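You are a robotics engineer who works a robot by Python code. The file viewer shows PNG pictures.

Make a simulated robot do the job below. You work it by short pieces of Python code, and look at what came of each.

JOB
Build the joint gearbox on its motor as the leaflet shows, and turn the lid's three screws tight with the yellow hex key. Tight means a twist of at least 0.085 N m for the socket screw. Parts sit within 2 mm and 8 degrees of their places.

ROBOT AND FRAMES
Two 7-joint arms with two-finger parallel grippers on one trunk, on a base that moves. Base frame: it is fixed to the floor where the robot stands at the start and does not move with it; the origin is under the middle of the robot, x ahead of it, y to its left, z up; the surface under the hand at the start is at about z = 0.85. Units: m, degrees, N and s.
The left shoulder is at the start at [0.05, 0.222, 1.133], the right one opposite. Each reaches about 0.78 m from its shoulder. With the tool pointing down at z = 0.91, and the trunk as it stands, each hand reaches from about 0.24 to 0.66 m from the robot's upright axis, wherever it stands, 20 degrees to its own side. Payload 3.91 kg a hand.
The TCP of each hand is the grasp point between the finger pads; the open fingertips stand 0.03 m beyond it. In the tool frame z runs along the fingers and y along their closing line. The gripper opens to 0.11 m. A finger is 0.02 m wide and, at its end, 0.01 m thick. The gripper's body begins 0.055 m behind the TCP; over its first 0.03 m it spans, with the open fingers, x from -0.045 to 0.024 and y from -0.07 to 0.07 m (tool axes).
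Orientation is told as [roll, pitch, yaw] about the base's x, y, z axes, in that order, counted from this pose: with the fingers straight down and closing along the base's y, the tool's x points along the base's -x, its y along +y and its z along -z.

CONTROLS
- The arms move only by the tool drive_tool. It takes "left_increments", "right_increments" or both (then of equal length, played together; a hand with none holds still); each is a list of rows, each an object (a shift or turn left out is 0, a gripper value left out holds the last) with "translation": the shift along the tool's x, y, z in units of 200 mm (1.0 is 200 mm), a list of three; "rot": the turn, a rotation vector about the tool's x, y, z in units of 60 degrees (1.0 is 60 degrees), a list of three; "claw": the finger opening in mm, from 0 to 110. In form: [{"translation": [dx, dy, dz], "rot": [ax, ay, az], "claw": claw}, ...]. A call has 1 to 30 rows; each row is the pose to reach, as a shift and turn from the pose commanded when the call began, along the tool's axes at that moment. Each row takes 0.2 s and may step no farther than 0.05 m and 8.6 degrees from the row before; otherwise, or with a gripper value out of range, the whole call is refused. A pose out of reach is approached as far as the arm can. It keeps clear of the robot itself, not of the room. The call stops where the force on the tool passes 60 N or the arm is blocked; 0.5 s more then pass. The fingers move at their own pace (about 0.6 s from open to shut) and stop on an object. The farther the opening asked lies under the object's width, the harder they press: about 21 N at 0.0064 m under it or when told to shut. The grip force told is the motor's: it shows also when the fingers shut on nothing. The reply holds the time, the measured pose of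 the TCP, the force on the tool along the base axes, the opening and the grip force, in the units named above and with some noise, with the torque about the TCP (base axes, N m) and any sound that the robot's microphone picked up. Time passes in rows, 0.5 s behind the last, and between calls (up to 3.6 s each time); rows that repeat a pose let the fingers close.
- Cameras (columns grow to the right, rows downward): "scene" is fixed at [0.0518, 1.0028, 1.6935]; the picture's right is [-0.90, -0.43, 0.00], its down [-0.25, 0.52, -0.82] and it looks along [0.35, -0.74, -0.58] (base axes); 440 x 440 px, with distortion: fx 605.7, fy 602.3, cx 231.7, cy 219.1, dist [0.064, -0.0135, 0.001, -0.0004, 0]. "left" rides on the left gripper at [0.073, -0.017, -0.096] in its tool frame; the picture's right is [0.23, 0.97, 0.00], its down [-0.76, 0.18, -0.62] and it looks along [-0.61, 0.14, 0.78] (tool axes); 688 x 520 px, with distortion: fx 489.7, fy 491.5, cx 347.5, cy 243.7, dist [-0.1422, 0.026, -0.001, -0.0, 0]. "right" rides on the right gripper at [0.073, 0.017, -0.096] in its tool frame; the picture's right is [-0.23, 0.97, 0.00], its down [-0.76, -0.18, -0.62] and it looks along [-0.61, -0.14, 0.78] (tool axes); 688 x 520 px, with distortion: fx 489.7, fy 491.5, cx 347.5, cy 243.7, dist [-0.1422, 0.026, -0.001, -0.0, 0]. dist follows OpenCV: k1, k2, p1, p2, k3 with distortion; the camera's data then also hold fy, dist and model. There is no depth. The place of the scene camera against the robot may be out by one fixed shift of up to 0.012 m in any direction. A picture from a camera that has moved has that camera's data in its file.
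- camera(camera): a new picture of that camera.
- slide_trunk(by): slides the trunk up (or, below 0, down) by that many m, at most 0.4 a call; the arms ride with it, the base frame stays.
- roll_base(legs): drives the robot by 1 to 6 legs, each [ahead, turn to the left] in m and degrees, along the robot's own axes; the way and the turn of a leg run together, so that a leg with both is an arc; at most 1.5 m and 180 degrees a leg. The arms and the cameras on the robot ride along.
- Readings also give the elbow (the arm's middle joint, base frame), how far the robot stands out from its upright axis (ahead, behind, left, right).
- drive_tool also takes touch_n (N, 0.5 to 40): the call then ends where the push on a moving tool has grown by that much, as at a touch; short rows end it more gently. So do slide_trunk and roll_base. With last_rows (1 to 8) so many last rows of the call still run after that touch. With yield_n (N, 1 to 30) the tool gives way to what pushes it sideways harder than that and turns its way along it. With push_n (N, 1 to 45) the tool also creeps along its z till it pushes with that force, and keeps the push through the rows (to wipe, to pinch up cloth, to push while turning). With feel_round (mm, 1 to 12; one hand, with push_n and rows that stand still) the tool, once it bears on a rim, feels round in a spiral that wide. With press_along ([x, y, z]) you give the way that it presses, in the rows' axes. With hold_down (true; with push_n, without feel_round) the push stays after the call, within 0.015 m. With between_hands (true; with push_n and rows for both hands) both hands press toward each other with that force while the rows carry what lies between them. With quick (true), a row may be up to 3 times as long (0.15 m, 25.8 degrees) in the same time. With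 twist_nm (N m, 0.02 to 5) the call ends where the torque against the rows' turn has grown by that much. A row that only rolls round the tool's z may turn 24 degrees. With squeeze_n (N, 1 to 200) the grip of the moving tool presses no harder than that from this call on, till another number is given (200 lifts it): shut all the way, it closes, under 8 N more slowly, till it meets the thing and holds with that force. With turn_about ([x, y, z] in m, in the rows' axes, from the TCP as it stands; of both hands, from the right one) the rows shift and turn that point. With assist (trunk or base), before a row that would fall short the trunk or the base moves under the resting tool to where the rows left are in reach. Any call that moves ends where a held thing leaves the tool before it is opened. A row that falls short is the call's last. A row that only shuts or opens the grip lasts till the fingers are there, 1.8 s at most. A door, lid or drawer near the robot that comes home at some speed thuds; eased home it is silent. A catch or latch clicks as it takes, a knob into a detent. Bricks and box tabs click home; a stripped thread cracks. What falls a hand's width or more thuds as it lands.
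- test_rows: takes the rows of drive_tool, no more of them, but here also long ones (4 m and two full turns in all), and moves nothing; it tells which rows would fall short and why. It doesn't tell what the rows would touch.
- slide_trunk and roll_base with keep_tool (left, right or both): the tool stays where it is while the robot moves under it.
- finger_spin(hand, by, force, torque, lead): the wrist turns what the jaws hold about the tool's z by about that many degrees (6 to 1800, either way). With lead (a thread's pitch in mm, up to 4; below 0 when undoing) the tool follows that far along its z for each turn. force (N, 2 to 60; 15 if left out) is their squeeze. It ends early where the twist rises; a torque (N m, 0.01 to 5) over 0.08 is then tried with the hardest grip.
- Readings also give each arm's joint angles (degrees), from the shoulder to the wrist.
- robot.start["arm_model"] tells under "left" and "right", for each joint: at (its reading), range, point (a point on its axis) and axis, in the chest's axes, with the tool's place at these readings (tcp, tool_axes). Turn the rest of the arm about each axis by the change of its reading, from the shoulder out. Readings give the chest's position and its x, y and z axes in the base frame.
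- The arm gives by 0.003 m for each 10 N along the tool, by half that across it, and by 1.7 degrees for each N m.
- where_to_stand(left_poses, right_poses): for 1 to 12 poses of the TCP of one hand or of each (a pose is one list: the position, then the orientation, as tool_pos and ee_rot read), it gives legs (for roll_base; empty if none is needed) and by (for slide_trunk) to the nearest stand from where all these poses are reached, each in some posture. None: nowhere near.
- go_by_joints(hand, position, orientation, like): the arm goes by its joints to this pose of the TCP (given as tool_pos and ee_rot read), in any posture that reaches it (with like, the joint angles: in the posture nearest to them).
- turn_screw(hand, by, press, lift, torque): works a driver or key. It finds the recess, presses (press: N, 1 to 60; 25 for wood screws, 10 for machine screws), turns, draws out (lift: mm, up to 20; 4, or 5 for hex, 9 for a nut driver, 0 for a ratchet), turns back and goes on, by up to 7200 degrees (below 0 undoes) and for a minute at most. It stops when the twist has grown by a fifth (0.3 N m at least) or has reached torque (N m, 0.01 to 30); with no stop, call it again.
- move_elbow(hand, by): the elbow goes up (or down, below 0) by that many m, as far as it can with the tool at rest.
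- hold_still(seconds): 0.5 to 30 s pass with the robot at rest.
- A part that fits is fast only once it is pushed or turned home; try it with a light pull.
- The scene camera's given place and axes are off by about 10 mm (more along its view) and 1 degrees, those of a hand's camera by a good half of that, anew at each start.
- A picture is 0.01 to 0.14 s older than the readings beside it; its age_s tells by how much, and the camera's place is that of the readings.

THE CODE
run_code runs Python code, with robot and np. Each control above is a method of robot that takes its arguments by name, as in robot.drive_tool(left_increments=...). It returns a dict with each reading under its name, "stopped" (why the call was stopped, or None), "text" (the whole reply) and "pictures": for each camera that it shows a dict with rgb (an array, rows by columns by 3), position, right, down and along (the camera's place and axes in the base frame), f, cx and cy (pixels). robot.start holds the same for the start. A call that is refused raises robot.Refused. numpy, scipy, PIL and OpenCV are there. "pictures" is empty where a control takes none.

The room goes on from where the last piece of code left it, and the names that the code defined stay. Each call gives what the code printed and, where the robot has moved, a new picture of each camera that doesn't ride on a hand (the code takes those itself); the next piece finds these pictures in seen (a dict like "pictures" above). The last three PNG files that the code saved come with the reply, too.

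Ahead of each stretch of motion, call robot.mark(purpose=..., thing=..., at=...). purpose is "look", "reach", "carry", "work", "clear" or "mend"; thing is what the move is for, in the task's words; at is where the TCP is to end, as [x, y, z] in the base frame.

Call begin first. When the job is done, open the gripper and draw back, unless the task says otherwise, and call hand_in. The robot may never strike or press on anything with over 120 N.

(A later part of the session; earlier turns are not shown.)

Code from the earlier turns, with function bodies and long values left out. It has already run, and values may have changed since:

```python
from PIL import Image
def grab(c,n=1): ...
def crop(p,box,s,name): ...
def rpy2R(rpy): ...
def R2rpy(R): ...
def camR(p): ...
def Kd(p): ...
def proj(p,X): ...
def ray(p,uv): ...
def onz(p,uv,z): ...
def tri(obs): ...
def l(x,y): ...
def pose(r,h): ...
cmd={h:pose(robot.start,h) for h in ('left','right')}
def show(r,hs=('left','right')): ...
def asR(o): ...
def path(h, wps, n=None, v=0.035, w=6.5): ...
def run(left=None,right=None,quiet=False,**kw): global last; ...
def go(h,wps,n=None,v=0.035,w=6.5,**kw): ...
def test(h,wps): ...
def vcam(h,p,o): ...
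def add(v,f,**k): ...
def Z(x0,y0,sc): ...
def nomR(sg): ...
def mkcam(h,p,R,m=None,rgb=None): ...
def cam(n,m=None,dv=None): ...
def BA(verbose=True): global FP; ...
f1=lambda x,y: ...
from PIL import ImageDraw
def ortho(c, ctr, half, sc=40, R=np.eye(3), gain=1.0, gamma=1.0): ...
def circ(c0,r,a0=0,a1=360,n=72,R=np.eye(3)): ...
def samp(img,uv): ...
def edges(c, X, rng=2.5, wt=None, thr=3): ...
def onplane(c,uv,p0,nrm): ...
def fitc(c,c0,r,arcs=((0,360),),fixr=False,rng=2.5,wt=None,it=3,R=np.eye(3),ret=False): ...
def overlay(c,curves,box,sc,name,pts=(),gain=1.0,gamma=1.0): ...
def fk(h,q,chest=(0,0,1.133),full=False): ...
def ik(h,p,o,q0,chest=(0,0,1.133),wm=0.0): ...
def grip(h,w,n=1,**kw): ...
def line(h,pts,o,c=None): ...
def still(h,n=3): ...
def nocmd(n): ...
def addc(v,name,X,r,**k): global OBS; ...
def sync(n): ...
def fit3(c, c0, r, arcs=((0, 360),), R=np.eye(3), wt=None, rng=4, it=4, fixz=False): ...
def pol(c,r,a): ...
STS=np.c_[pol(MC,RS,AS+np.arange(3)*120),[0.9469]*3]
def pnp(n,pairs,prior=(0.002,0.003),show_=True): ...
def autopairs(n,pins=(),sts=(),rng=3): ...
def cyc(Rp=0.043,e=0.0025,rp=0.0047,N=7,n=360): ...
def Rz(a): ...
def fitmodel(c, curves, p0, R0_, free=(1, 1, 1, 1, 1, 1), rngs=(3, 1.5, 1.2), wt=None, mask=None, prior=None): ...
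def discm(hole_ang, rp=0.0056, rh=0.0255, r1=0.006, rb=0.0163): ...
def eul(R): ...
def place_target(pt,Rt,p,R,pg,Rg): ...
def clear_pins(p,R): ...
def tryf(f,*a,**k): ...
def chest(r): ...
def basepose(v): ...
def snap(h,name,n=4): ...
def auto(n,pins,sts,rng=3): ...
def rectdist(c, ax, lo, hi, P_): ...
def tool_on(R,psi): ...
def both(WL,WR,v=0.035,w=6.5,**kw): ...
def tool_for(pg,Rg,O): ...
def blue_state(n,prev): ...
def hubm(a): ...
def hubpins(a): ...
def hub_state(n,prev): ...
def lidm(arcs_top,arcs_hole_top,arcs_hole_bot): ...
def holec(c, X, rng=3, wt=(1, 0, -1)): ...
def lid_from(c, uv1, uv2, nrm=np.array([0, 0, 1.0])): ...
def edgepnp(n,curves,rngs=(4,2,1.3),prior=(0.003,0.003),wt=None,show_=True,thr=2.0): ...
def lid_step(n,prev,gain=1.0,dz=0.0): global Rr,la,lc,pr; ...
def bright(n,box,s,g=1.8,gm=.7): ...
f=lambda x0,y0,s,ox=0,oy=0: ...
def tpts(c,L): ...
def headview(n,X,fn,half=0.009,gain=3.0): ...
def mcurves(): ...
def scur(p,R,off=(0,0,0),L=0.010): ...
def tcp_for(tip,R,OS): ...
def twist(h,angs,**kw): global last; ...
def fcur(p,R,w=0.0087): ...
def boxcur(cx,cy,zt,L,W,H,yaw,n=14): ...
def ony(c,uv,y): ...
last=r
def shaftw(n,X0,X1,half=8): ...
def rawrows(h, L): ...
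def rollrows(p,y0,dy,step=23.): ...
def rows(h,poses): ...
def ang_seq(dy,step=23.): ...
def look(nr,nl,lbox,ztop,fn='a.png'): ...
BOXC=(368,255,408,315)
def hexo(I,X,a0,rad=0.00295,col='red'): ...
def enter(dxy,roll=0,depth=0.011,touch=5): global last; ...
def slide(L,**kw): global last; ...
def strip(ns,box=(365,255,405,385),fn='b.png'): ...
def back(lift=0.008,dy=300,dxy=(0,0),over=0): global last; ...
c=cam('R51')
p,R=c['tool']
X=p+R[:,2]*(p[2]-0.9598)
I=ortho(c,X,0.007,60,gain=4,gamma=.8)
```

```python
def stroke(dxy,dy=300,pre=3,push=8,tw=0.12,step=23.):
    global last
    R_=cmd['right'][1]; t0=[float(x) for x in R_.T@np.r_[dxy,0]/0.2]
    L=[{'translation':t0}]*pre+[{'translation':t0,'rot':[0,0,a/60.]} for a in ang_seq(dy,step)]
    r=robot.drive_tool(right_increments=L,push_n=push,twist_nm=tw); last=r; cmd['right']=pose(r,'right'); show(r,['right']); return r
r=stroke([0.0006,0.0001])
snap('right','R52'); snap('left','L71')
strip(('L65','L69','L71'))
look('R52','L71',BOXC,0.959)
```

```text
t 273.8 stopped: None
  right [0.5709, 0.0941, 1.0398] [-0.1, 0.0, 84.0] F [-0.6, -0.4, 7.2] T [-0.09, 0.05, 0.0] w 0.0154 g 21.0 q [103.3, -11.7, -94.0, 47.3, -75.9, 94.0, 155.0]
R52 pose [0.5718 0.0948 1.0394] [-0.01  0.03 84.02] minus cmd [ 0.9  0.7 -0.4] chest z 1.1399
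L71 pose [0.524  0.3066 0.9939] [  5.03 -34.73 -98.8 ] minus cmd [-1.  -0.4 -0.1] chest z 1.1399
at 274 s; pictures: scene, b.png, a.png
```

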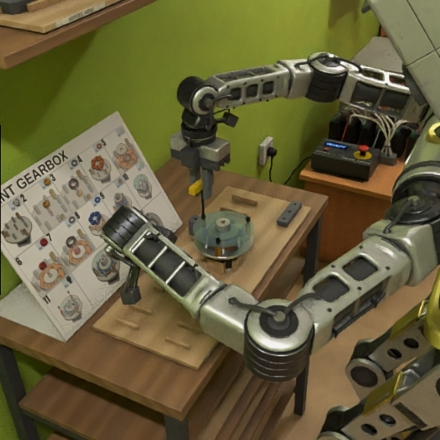

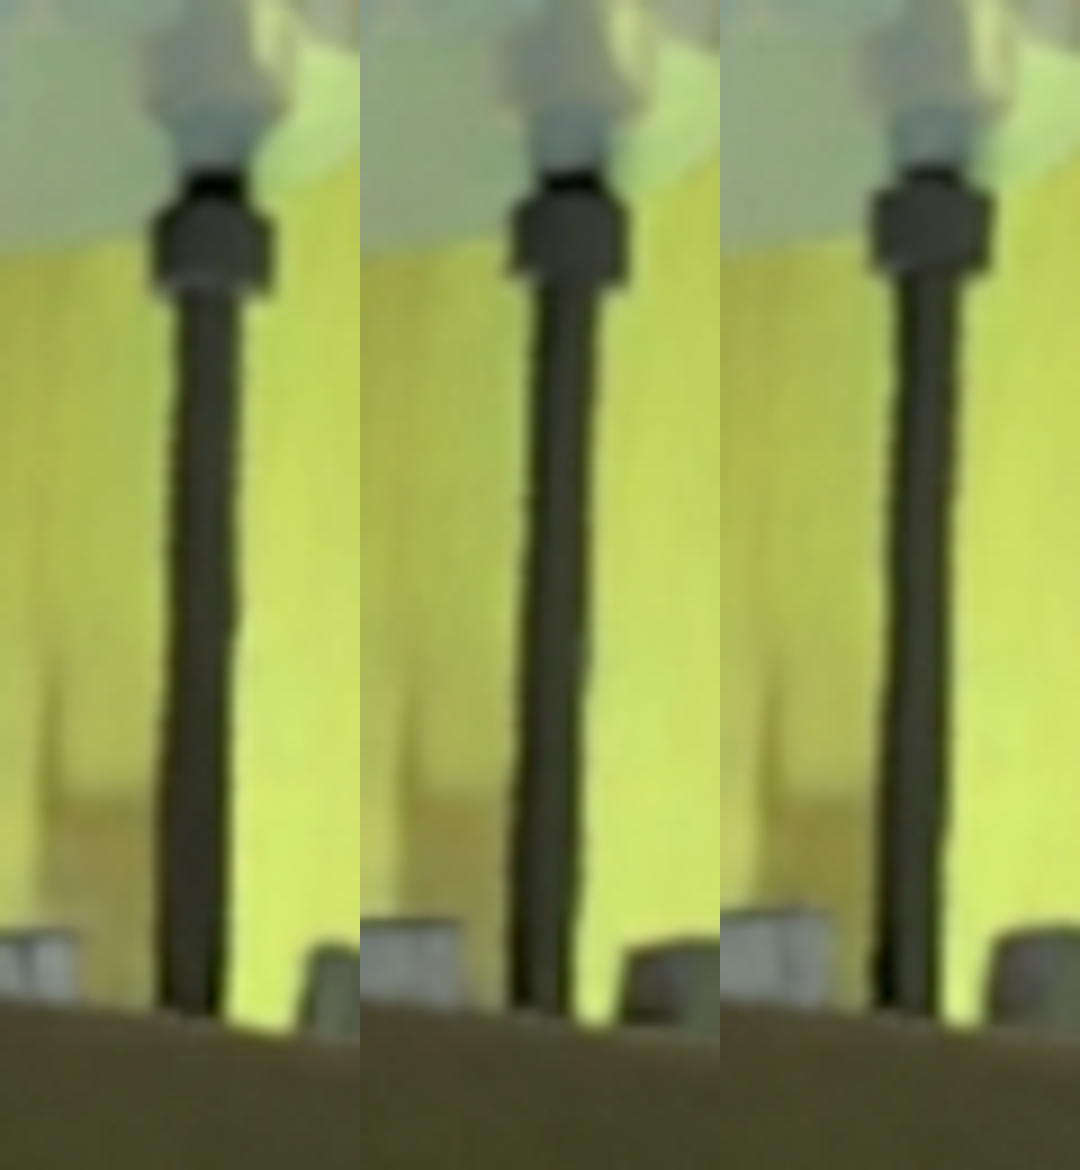

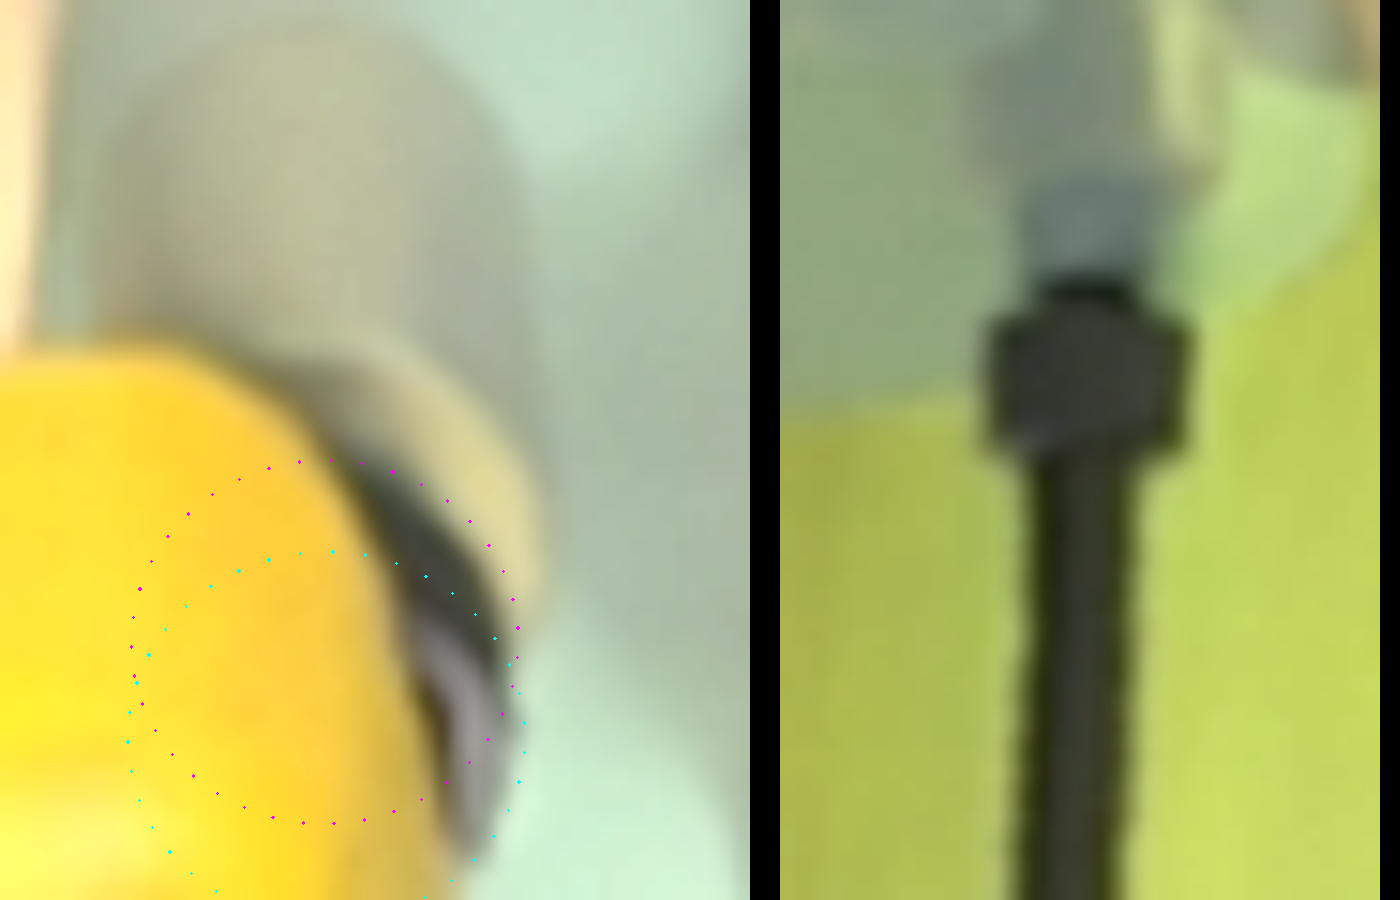

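```python
r=back(over=18)
snap('right','R53'); snap('left','L72')
look('R53','L72',BOXC,0.959)
```

```text
t 277.9 stopped: None
  right [0.5715, 0.0929, 1.0445] [0.0, -0.1, 24.0] F [-0.1, -0.2, -0.2] T [0.01, 0.0, -0.02] w 0.0154 g 21.3 q [99.7, -11.1, -85.2, 48.3, -85.0, 98.3, -143.7]
R53 pose [0.5716 0.0931 1.0437] [ 0.03 -0.16 24.03] minus cmd [ 0.1  0.2 -0.8] chest z 1.1405
L72 pose [0.5243 0.3067 0.9939] [  5.01 -34.74 -98.79] minus cmd [-0.7 -0.3 -0.1] chest z 1.1405
at 278 s; pictures: scene, a.png
```

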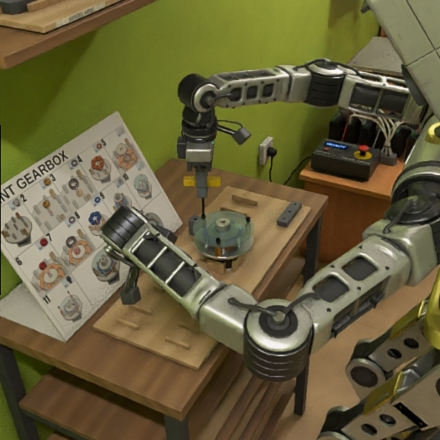

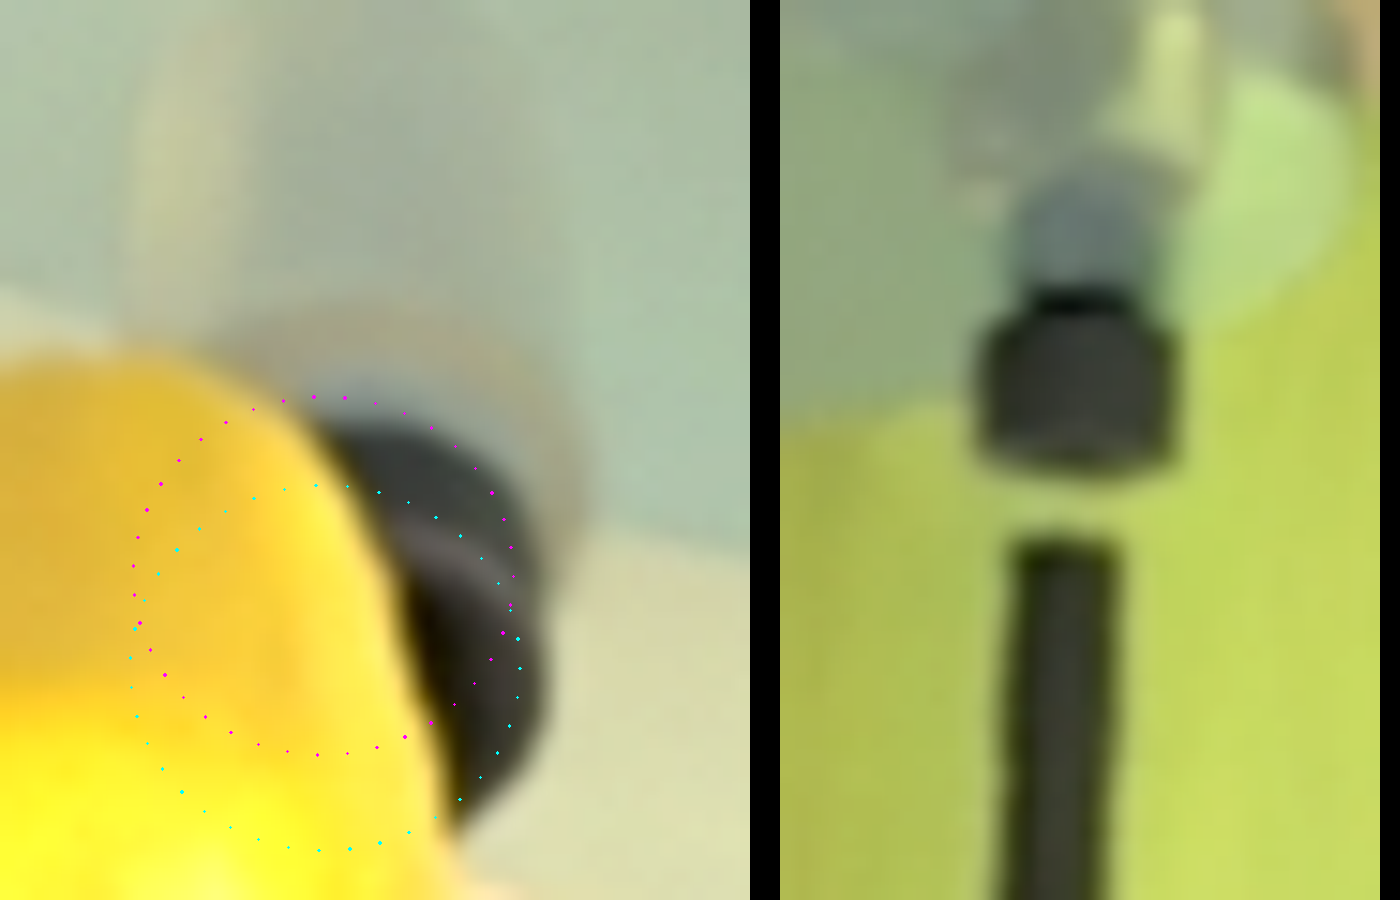

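```python
r=stroke([0.0002,0.0008])
snap('right','R54'); snap('left','L73')
strip(('L69','L71','L73'))
look('R54','L73',BOXC,0.958)
```

```text
t 282.1 stopped: None
  right [0.5713, 0.095, 1.0385] [-0.4, 0.1, 84.0] F [0.1, -0.3, 6.9] T [-0.07, -0.05, -0.01] w 0.0154 g 21.0 q [103.2, -11.5, -93.9, 48.1, -76.4, 93.8, 155.6]
R54 pose [0.5713 0.0956 1.0385] [-0.33  0.08 84.01] minus cmd [0.  0.6 0. ] chest z 1.1405
L73 pose [0.524  0.3065 0.9942] [  5.02 -34.73 -98.8 ] minus cmd [-1.  -0.5  0.2] chest z 1.1405
at 282 s; pictures: scene, b.png, a.png
```

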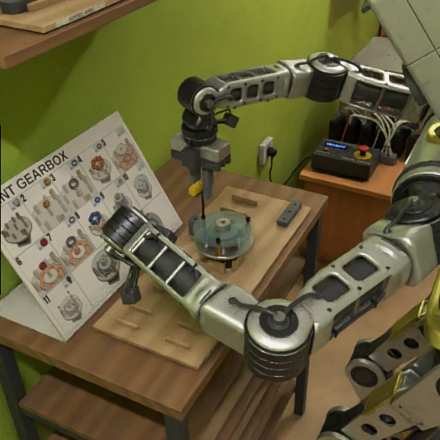

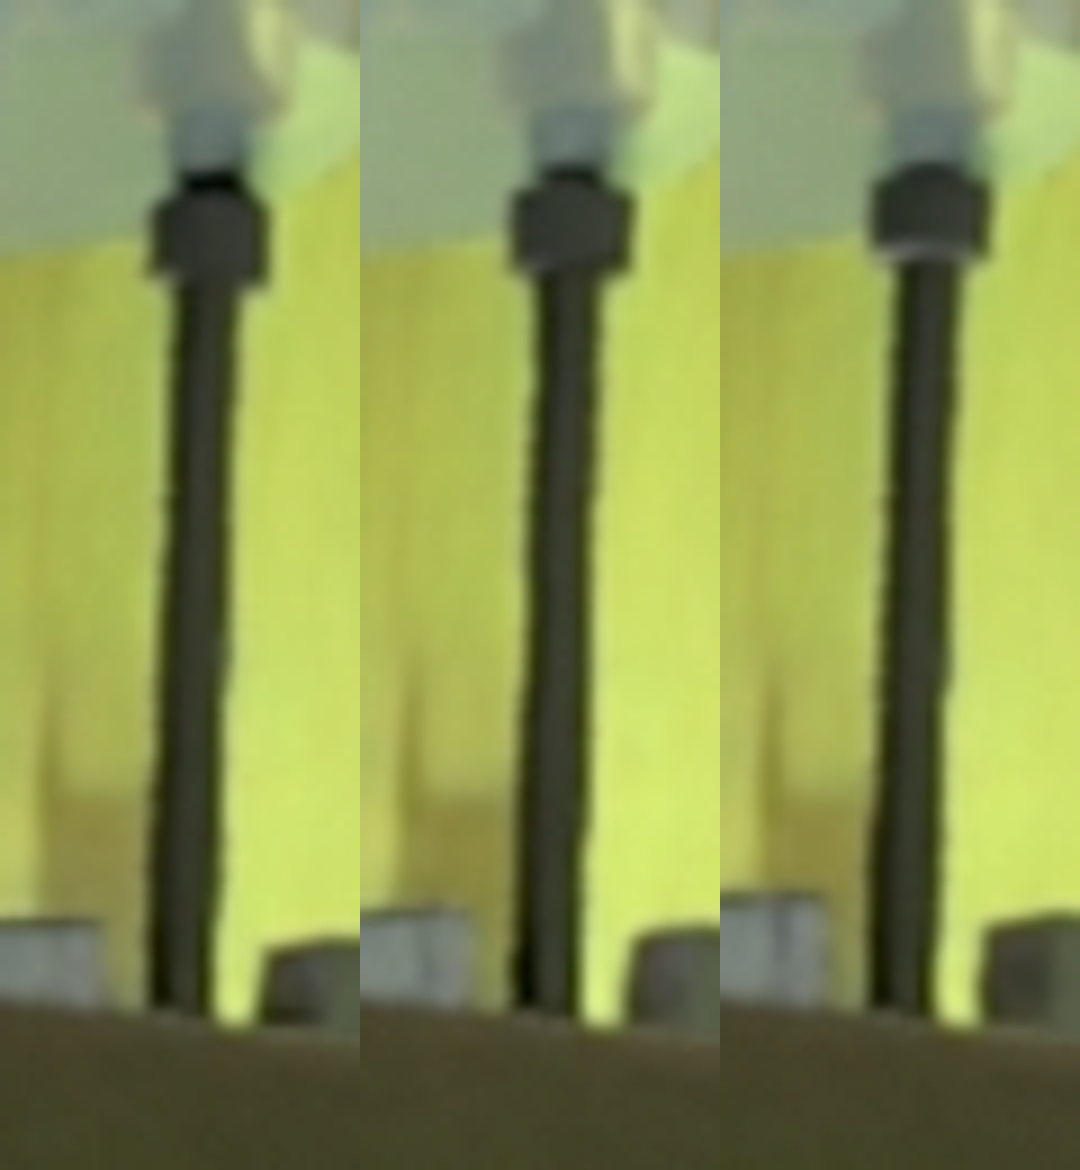

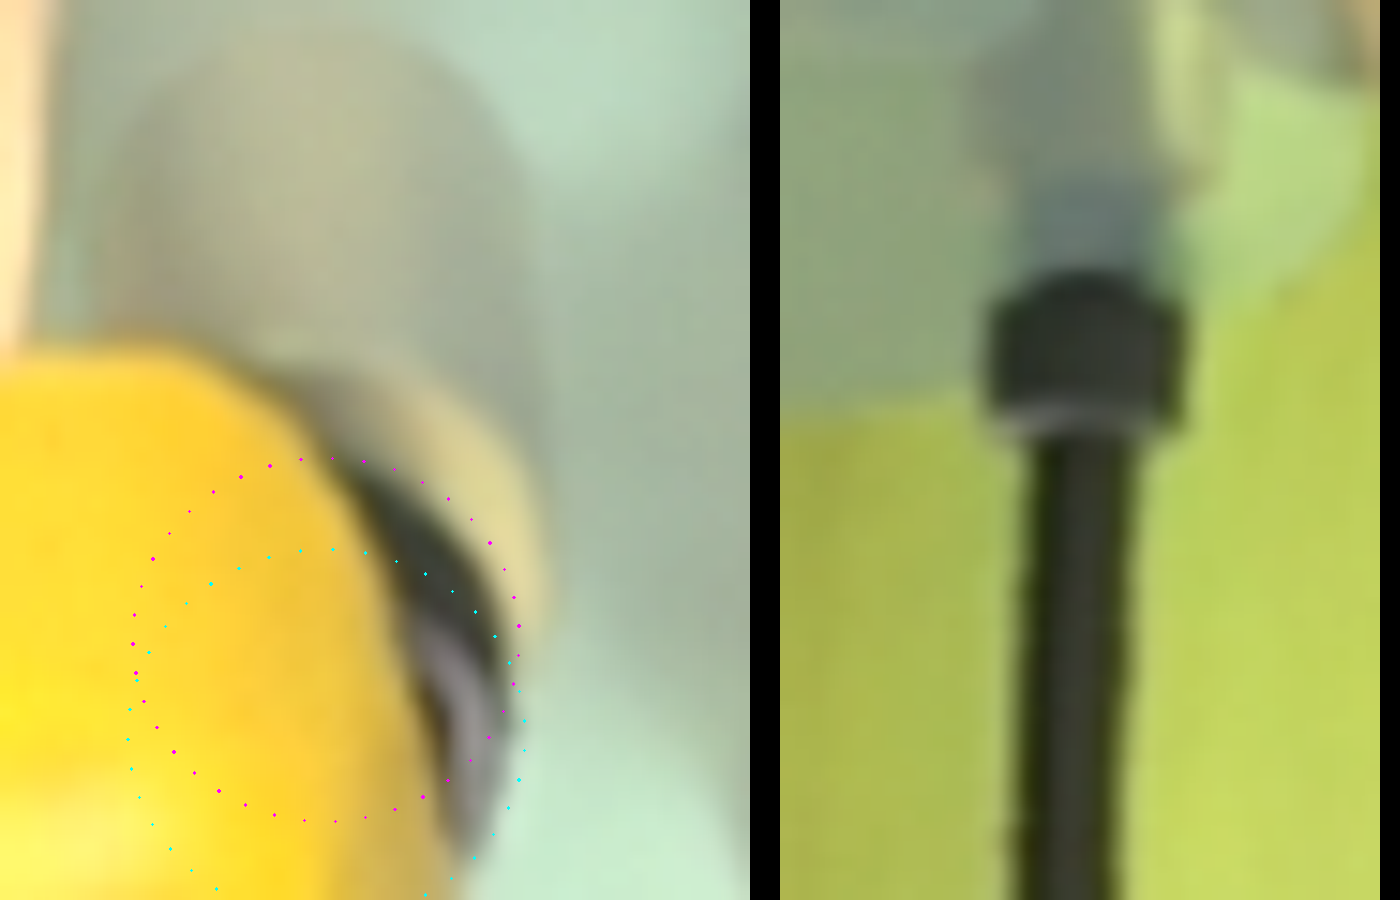

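```python
r=back(over=18)
snap('right','R55'); snap('left','L74')
look('R55','L74',BOXC,0.958)
```

```text
t 286.1 stopped: None
  right [0.5723, 0.0947, 1.043] [0.0, -0.1, 23.8] F [-0.6, -0.6, -0.1] T [0.03, -0.03, 0.03] w 0.0154 g 20.7 q [99.6, -11.7, -85.3, 47.3, -84.9, 98.3, -143.9]
R55 pose [0.5729 0.0947 1.0436] [-0.02 -0.03 23.77] minus cmd [ 0.6 -0.   0.6] chest z 1.1405
L74 pose [0.5243 0.3066 0.9939] [  5.01 -34.73 -98.79] minus cmd [-0.7 -0.4 -0.1] chest z 1.1405
at 286 s; pictures: scene, a.png
```

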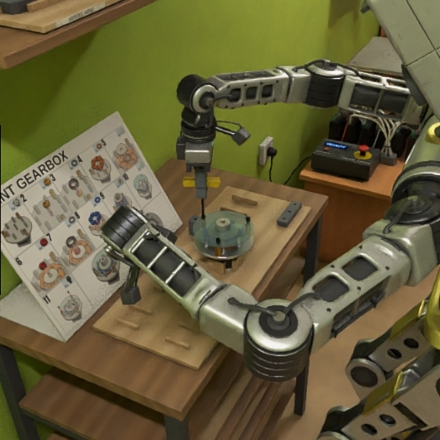

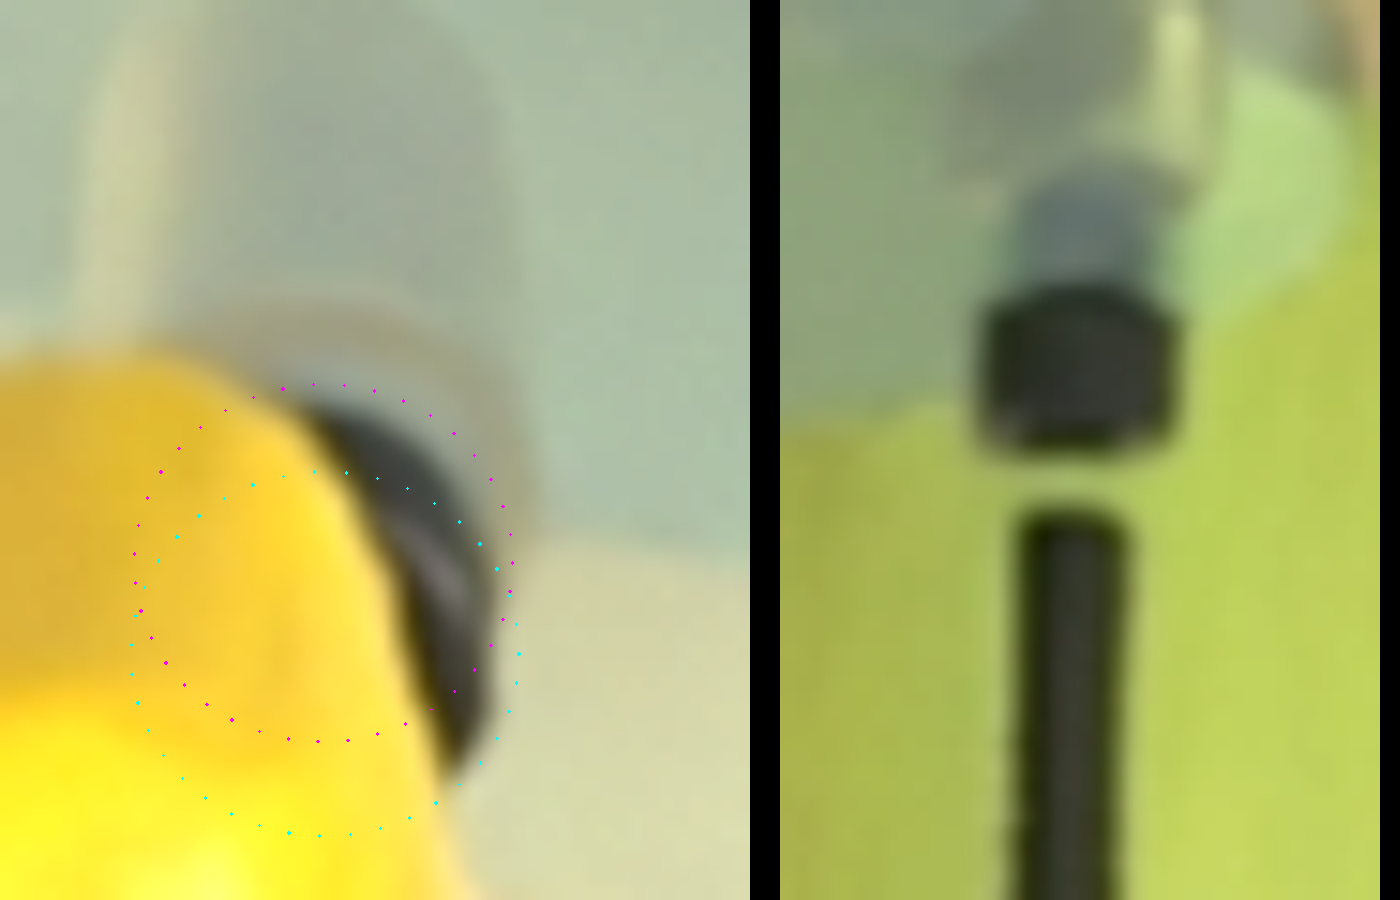

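```python
r=stroke([-0.0001,-0.0003],dy=156,step=6.,tw=0.10,push=10)
print(r['text'][-400:])
snap('right','R56'); snap('left','L75')
strip(('L71','L73','L75'))
look('R56','L75',BOXC,0.9575)
```

```text
t 292.5 stopped: None
  right [0.5715, 0.0937, 1.0392] [0.3, 0.3, -131.9] F [-0.3, 0.9, 9.4] T [0.05, 0.0, 0.01] w 0.0154 g 21.0 q [100.7, -11.0, -88.9, 48.7, -81.8, 96.0, 12.2]
.7, -11.0, -88.9, 48.7, -81.8, 96.0, 12.2]
right_elbow: [0.4099, -0.1436, 1.1904]
right joints allow a turn about the tool's z of: [160.0, -180.0]
trunk travel left (down, up): [-0.382, 0.1]
robot x, y, heading: [0.0786, 0.0012, 0.1]
stands out: [0.58, 0.293, 0.555, 0.293]
chest position: [0.0769, -0.0008, 1.1397]
chest axes: [[1.0, 0.0015, 0.0008], [-0.0015, 1.0, 0.0001], [-0.0008, -0.0001, 1.0]]
R56 pose [0.5709 0.0941 1.039 ] [   0.32    0.34 -131.83] minus cmd [-0.6  0.4 -0.2] chest z 1.1398
L75 pose [0.5239 0.3066 0.994 ] [  5.06 -34.73 -98.8 ] minus cmd [-1.1 -0.4 -0. ] chest z 1.1398
at 292 s; pictures: scene, b.png, a.png
```

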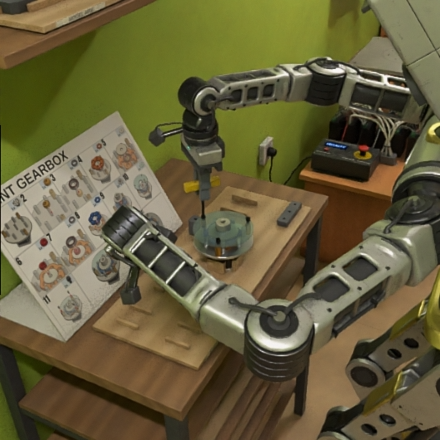

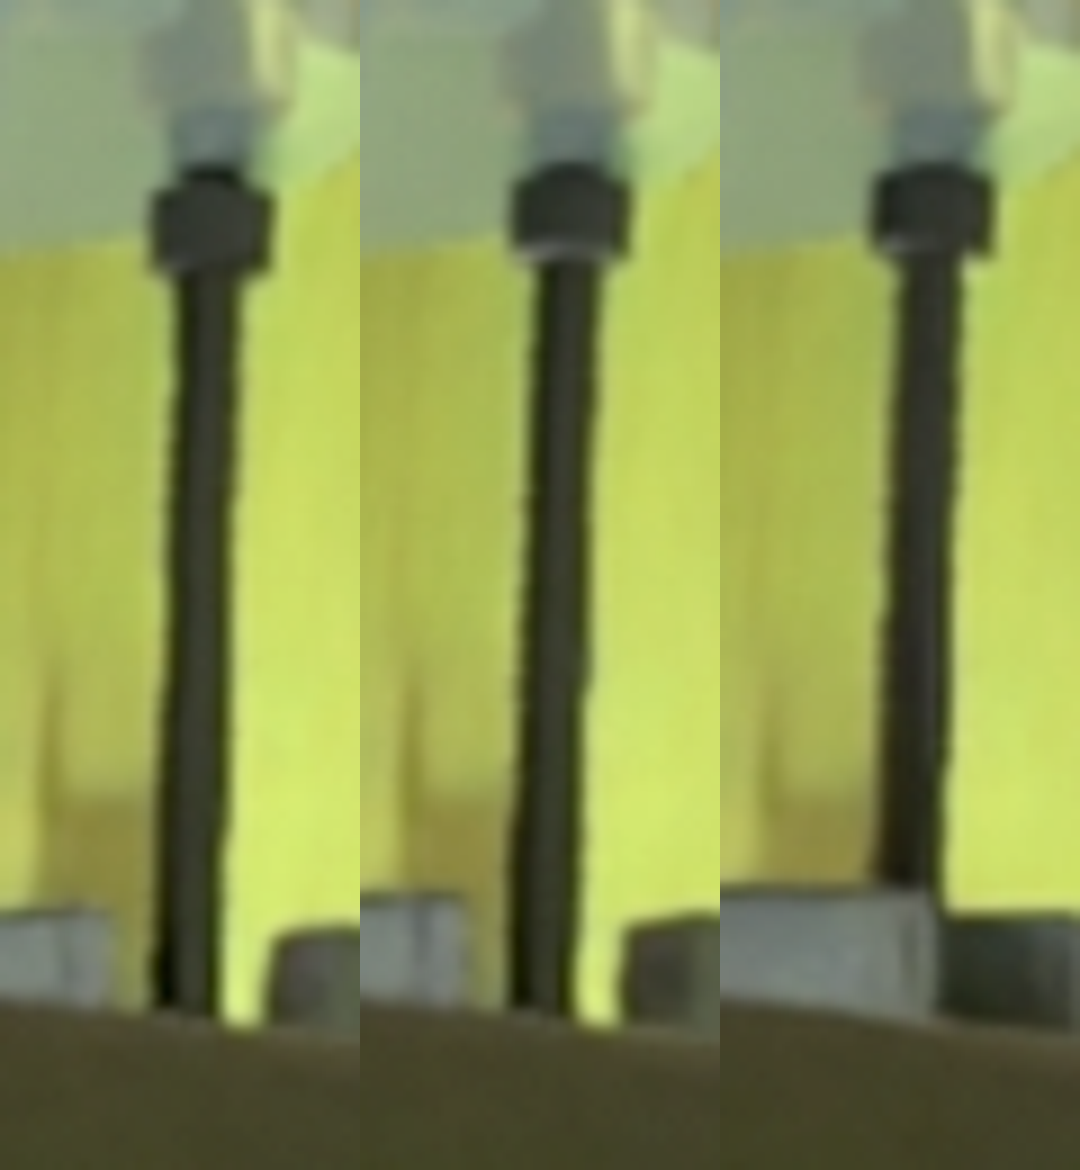

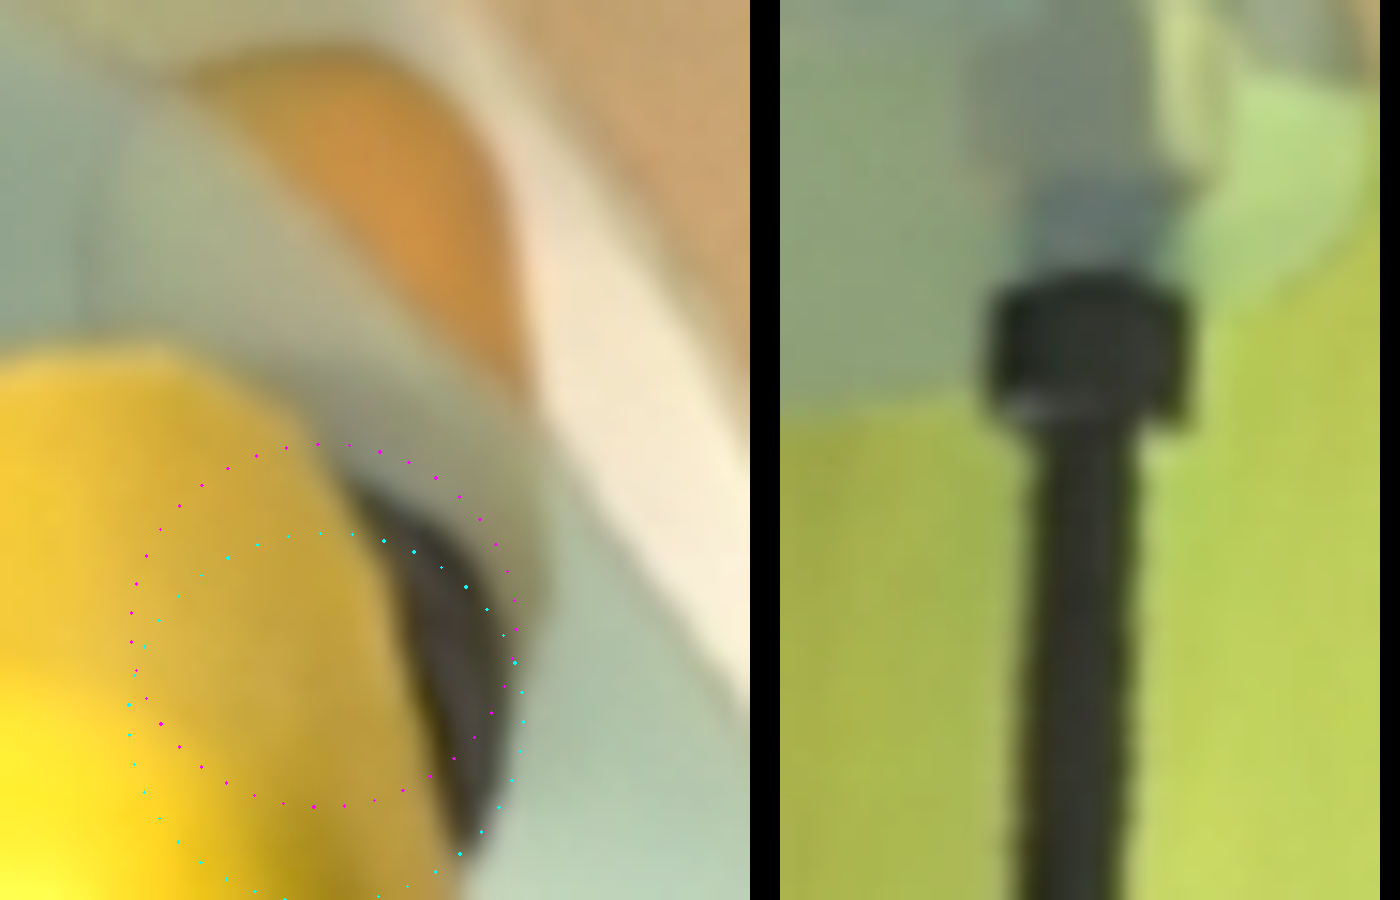

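```python
r=stroke([0,0],dy=144,step=6.,tw=0.10,push=10,pre=0)
print(r['text'][-200:])
snap('right','R57'); snap('left','L76')
strip(('L73','L75','L76'))
look('R57','L76',BOXC,0.957)
```

```text
t 299.0 stopped: None
  right [0.5705, 0.0948, 1.0361] [-0.5, 0.1, 84.2] F [-0.3, -0.5, 8.7] T [-0.08, 0.08, 0.11] w 0.0154 g 20.8 q [103.0, -11.3, -94.1, 48.4, -76.4, 93.5, 155.5]
, heading: [0.0786, 0.0012, 0.1]
stands out: [0.551, 0.293, 0.555, 0.293]
chest position: [0.0772, -0.0008, 1.1397]
chest axes: [[1.0, 0.0014, 0.0005], [-0.0014, 1.0, 0.0001], [-0.0005, -0.0001, 1.0]]
R57 pose [0.5705 0.0946 1.0357] [-0.38  0.11 84.25] minus cmd [ 0.  -0.2 -0.4] chest z 1.1398
L76 pose [0.524  0.3066 0.9938] [  5.02 -34.73 -98.79] minus cmd [-1.  -0.4 -0.2] chest z 1.1398
at 299 s; pictures: scene, b.png, a.png
```

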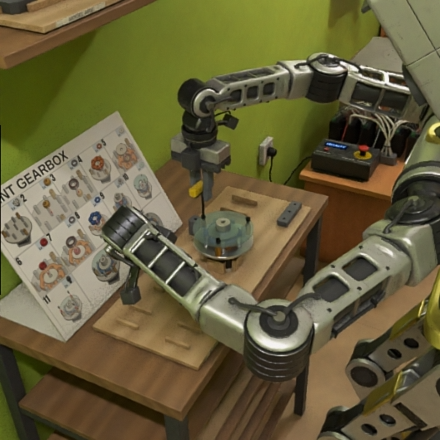

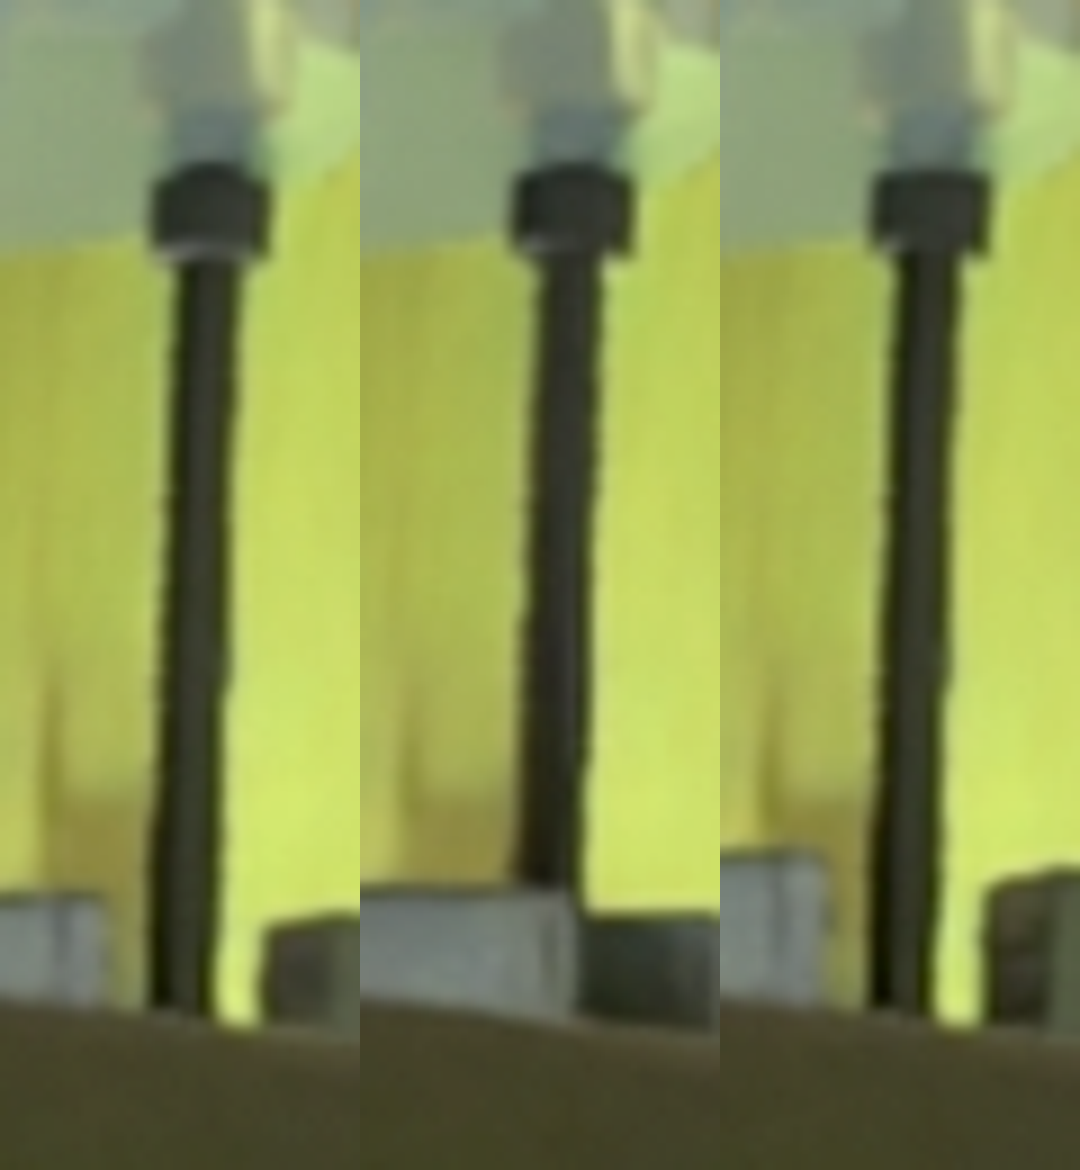

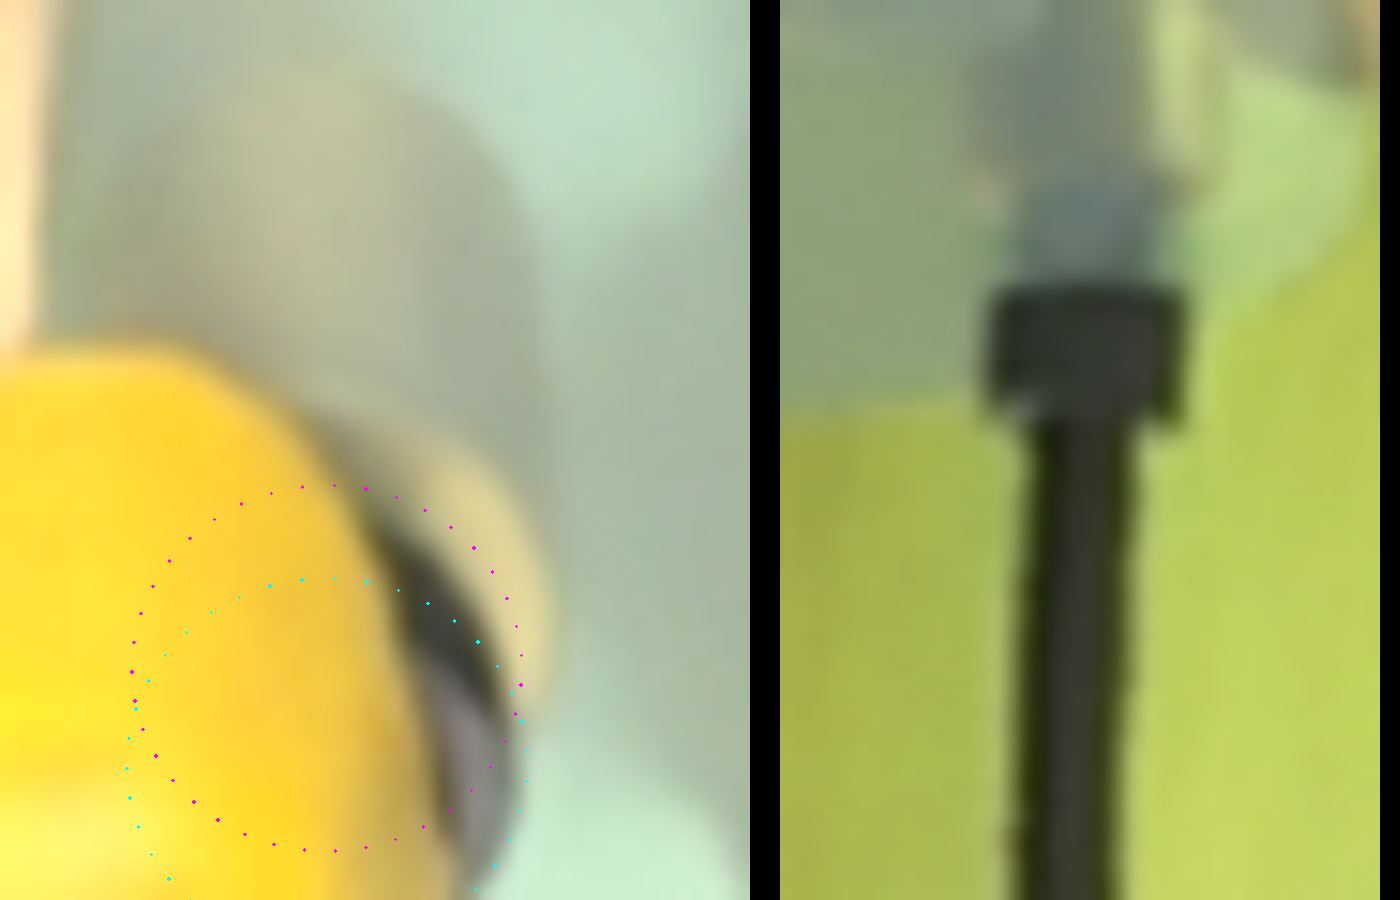

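```python
r=robot.drive_tool(right_increments=[{'rot':[0,0,a/60.]} for a in (2,4,6,8,10,12)],push_n=10,twist_nm=0.05); last=r; cmd['right']=pose(r,'right'); show(r,['right']); print(r['text'])
snap('right','R58'); 
W=Image.new('RGB',(1400,900)); W.paste(bright('R55',(260,60,400,240),5,1.2,.9),(0,0)); W.paste(bright('R58',(260,60,400,240),5,1.2,.9),(700,0)); W.save('a.png')
```

```text
t 300.9 stopped: None
  right [0.5706, 0.0948, 1.0361] [-0.2, 0.1, 72.3] F [-0.4, -0.5, 9.5] T [-0.04, 0.08, 0.14] w 0.0154 g 21.1 q [103.2, -11.5, -94.7, 48.1, -75.8, 93.3, 167.3]
time_s: 300.9
left_tool_pos: [0.5232, 0.3073, 0.9947]
left_ee_rot: [5.0, -34.7, -98.7]
left_force: [-0.2, -0.3, -0.1]
left_torque: [0.01, 0.01, -0.03]
left_width: 0.0995
left_grasp_force: 0.1
left_joint angles: [72.1, 68.7, -64.8, 90.4, 116.4, -85.9, -76.2]
left_elbow: [0.2505, 0.4934, 1.1101]
right_tool_pos: [0.5706, 0.0948, 1.0361]
right_ee_rot: [-0.2, 0.1, 72.3]
right_force: [-0.4, -0.5, 9.5]
right_torque: [-0.04, 0.08, 0.14]
right_width: 0.0154
right_grasp_force: 21.1
right_joint angles: [103.2, -11.5, -94.7, 48.1, -75.8, 93.3, 167.3]
right_elbow: [0.4095, -0.1434, 1.2049]
right joints allow a turn about the tool's z of: [0.0, -340.0]
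trunk travel left (down, up): [-0.382, 0.1]
robot x, y, heading: [0.0786, 0.0012, 0.1]
stands out: [0.554, 0.293, 0.555, 0.293]
chest position: [0.0772, -0.0007, 1.1397]
chest axes: [[1.0, 0.0014, 0.0005], [-0.0014, 1.0, 0.0001], [-0.0005, -0.0001, 1.0]]
R58 pose [0.5714 0.0949 1.0364] [-0.18  0.13 72.32] minus cmd [0.8 0.1 0.3] chest z 1.1398
at 301 s; pictures: scene, a.png
```

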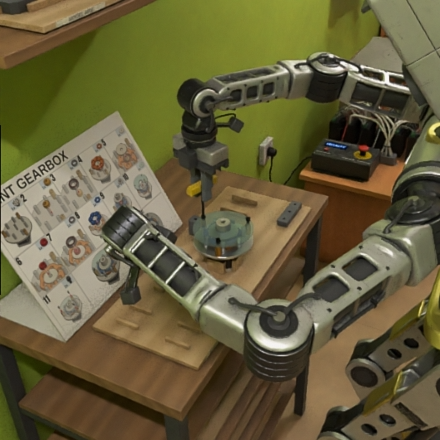

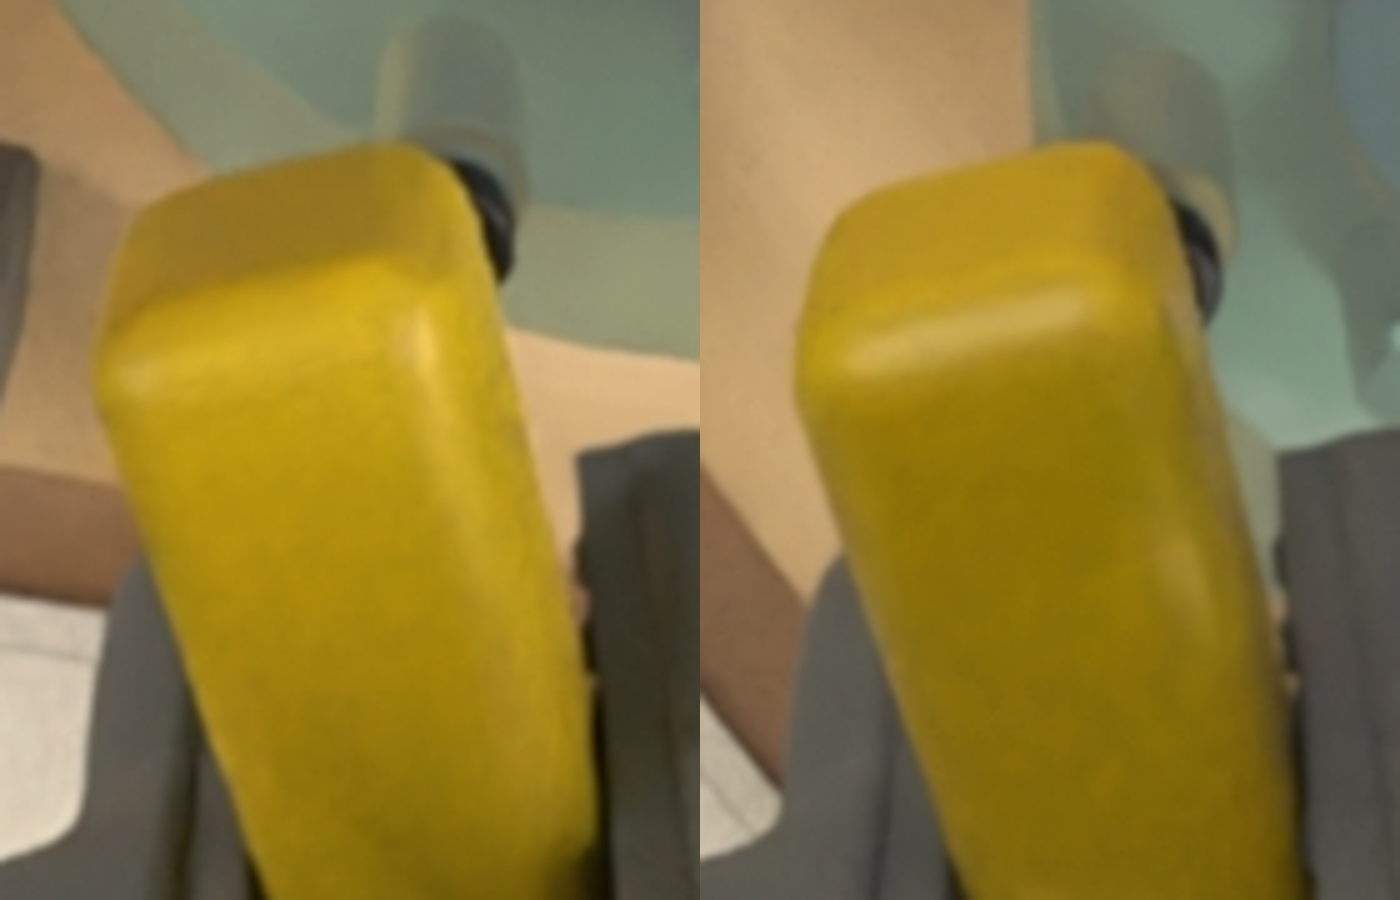

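```python
snap('right','R58b',16)
def sock(n,k,sz=450):
    cc=cam(n); X=STS[k]+[0,0,0.0157]; u=proj(cc,X)[0]
    if not(10<u[0]<678 and 10<u[1]<400): return None
    I=ortho(cc,X,0.0075,sz/15.,gain=1,gamma=1); a_=np.asarray(I).astype(float); ctr=a_[sz//4:3*sz//4,sz//4:3*sz//4].mean(2); hi=np.percentile(ctr,80)*1.3
    I=Image.fromarray((np.clip(a_/hi,0,1)**.7*255).astype(np.uint8)); ImageDraw.Draw(I).text((5,5),n,fill='red'); return I
for k,fn in ((1,'a.png'),(2,'b.png')):
    ims=[x for x in (sock(n,k) for n in (['R30','R31','R43','R46','R47b','R51','R54','R56','R58b'] if k==1 else ['R38','R43','R46','R50','R54','R56','R57','R58b'])) if x is not None]
    W=Image.new('RGB',(450*3,450*((len(ims)+2)//3)))
    for i,I in enumerate(ims): W.paste(I,(450*(i%3),450*(i//3)))
    W.save(fn)
```

```text
R58b pose [0.5714 0.0949 1.0364] [-0.18  0.13 72.32] minus cmd [0.8 0.1 0.3] chest z 1.1398
at 301 s; pictures: a.png, b.png
```

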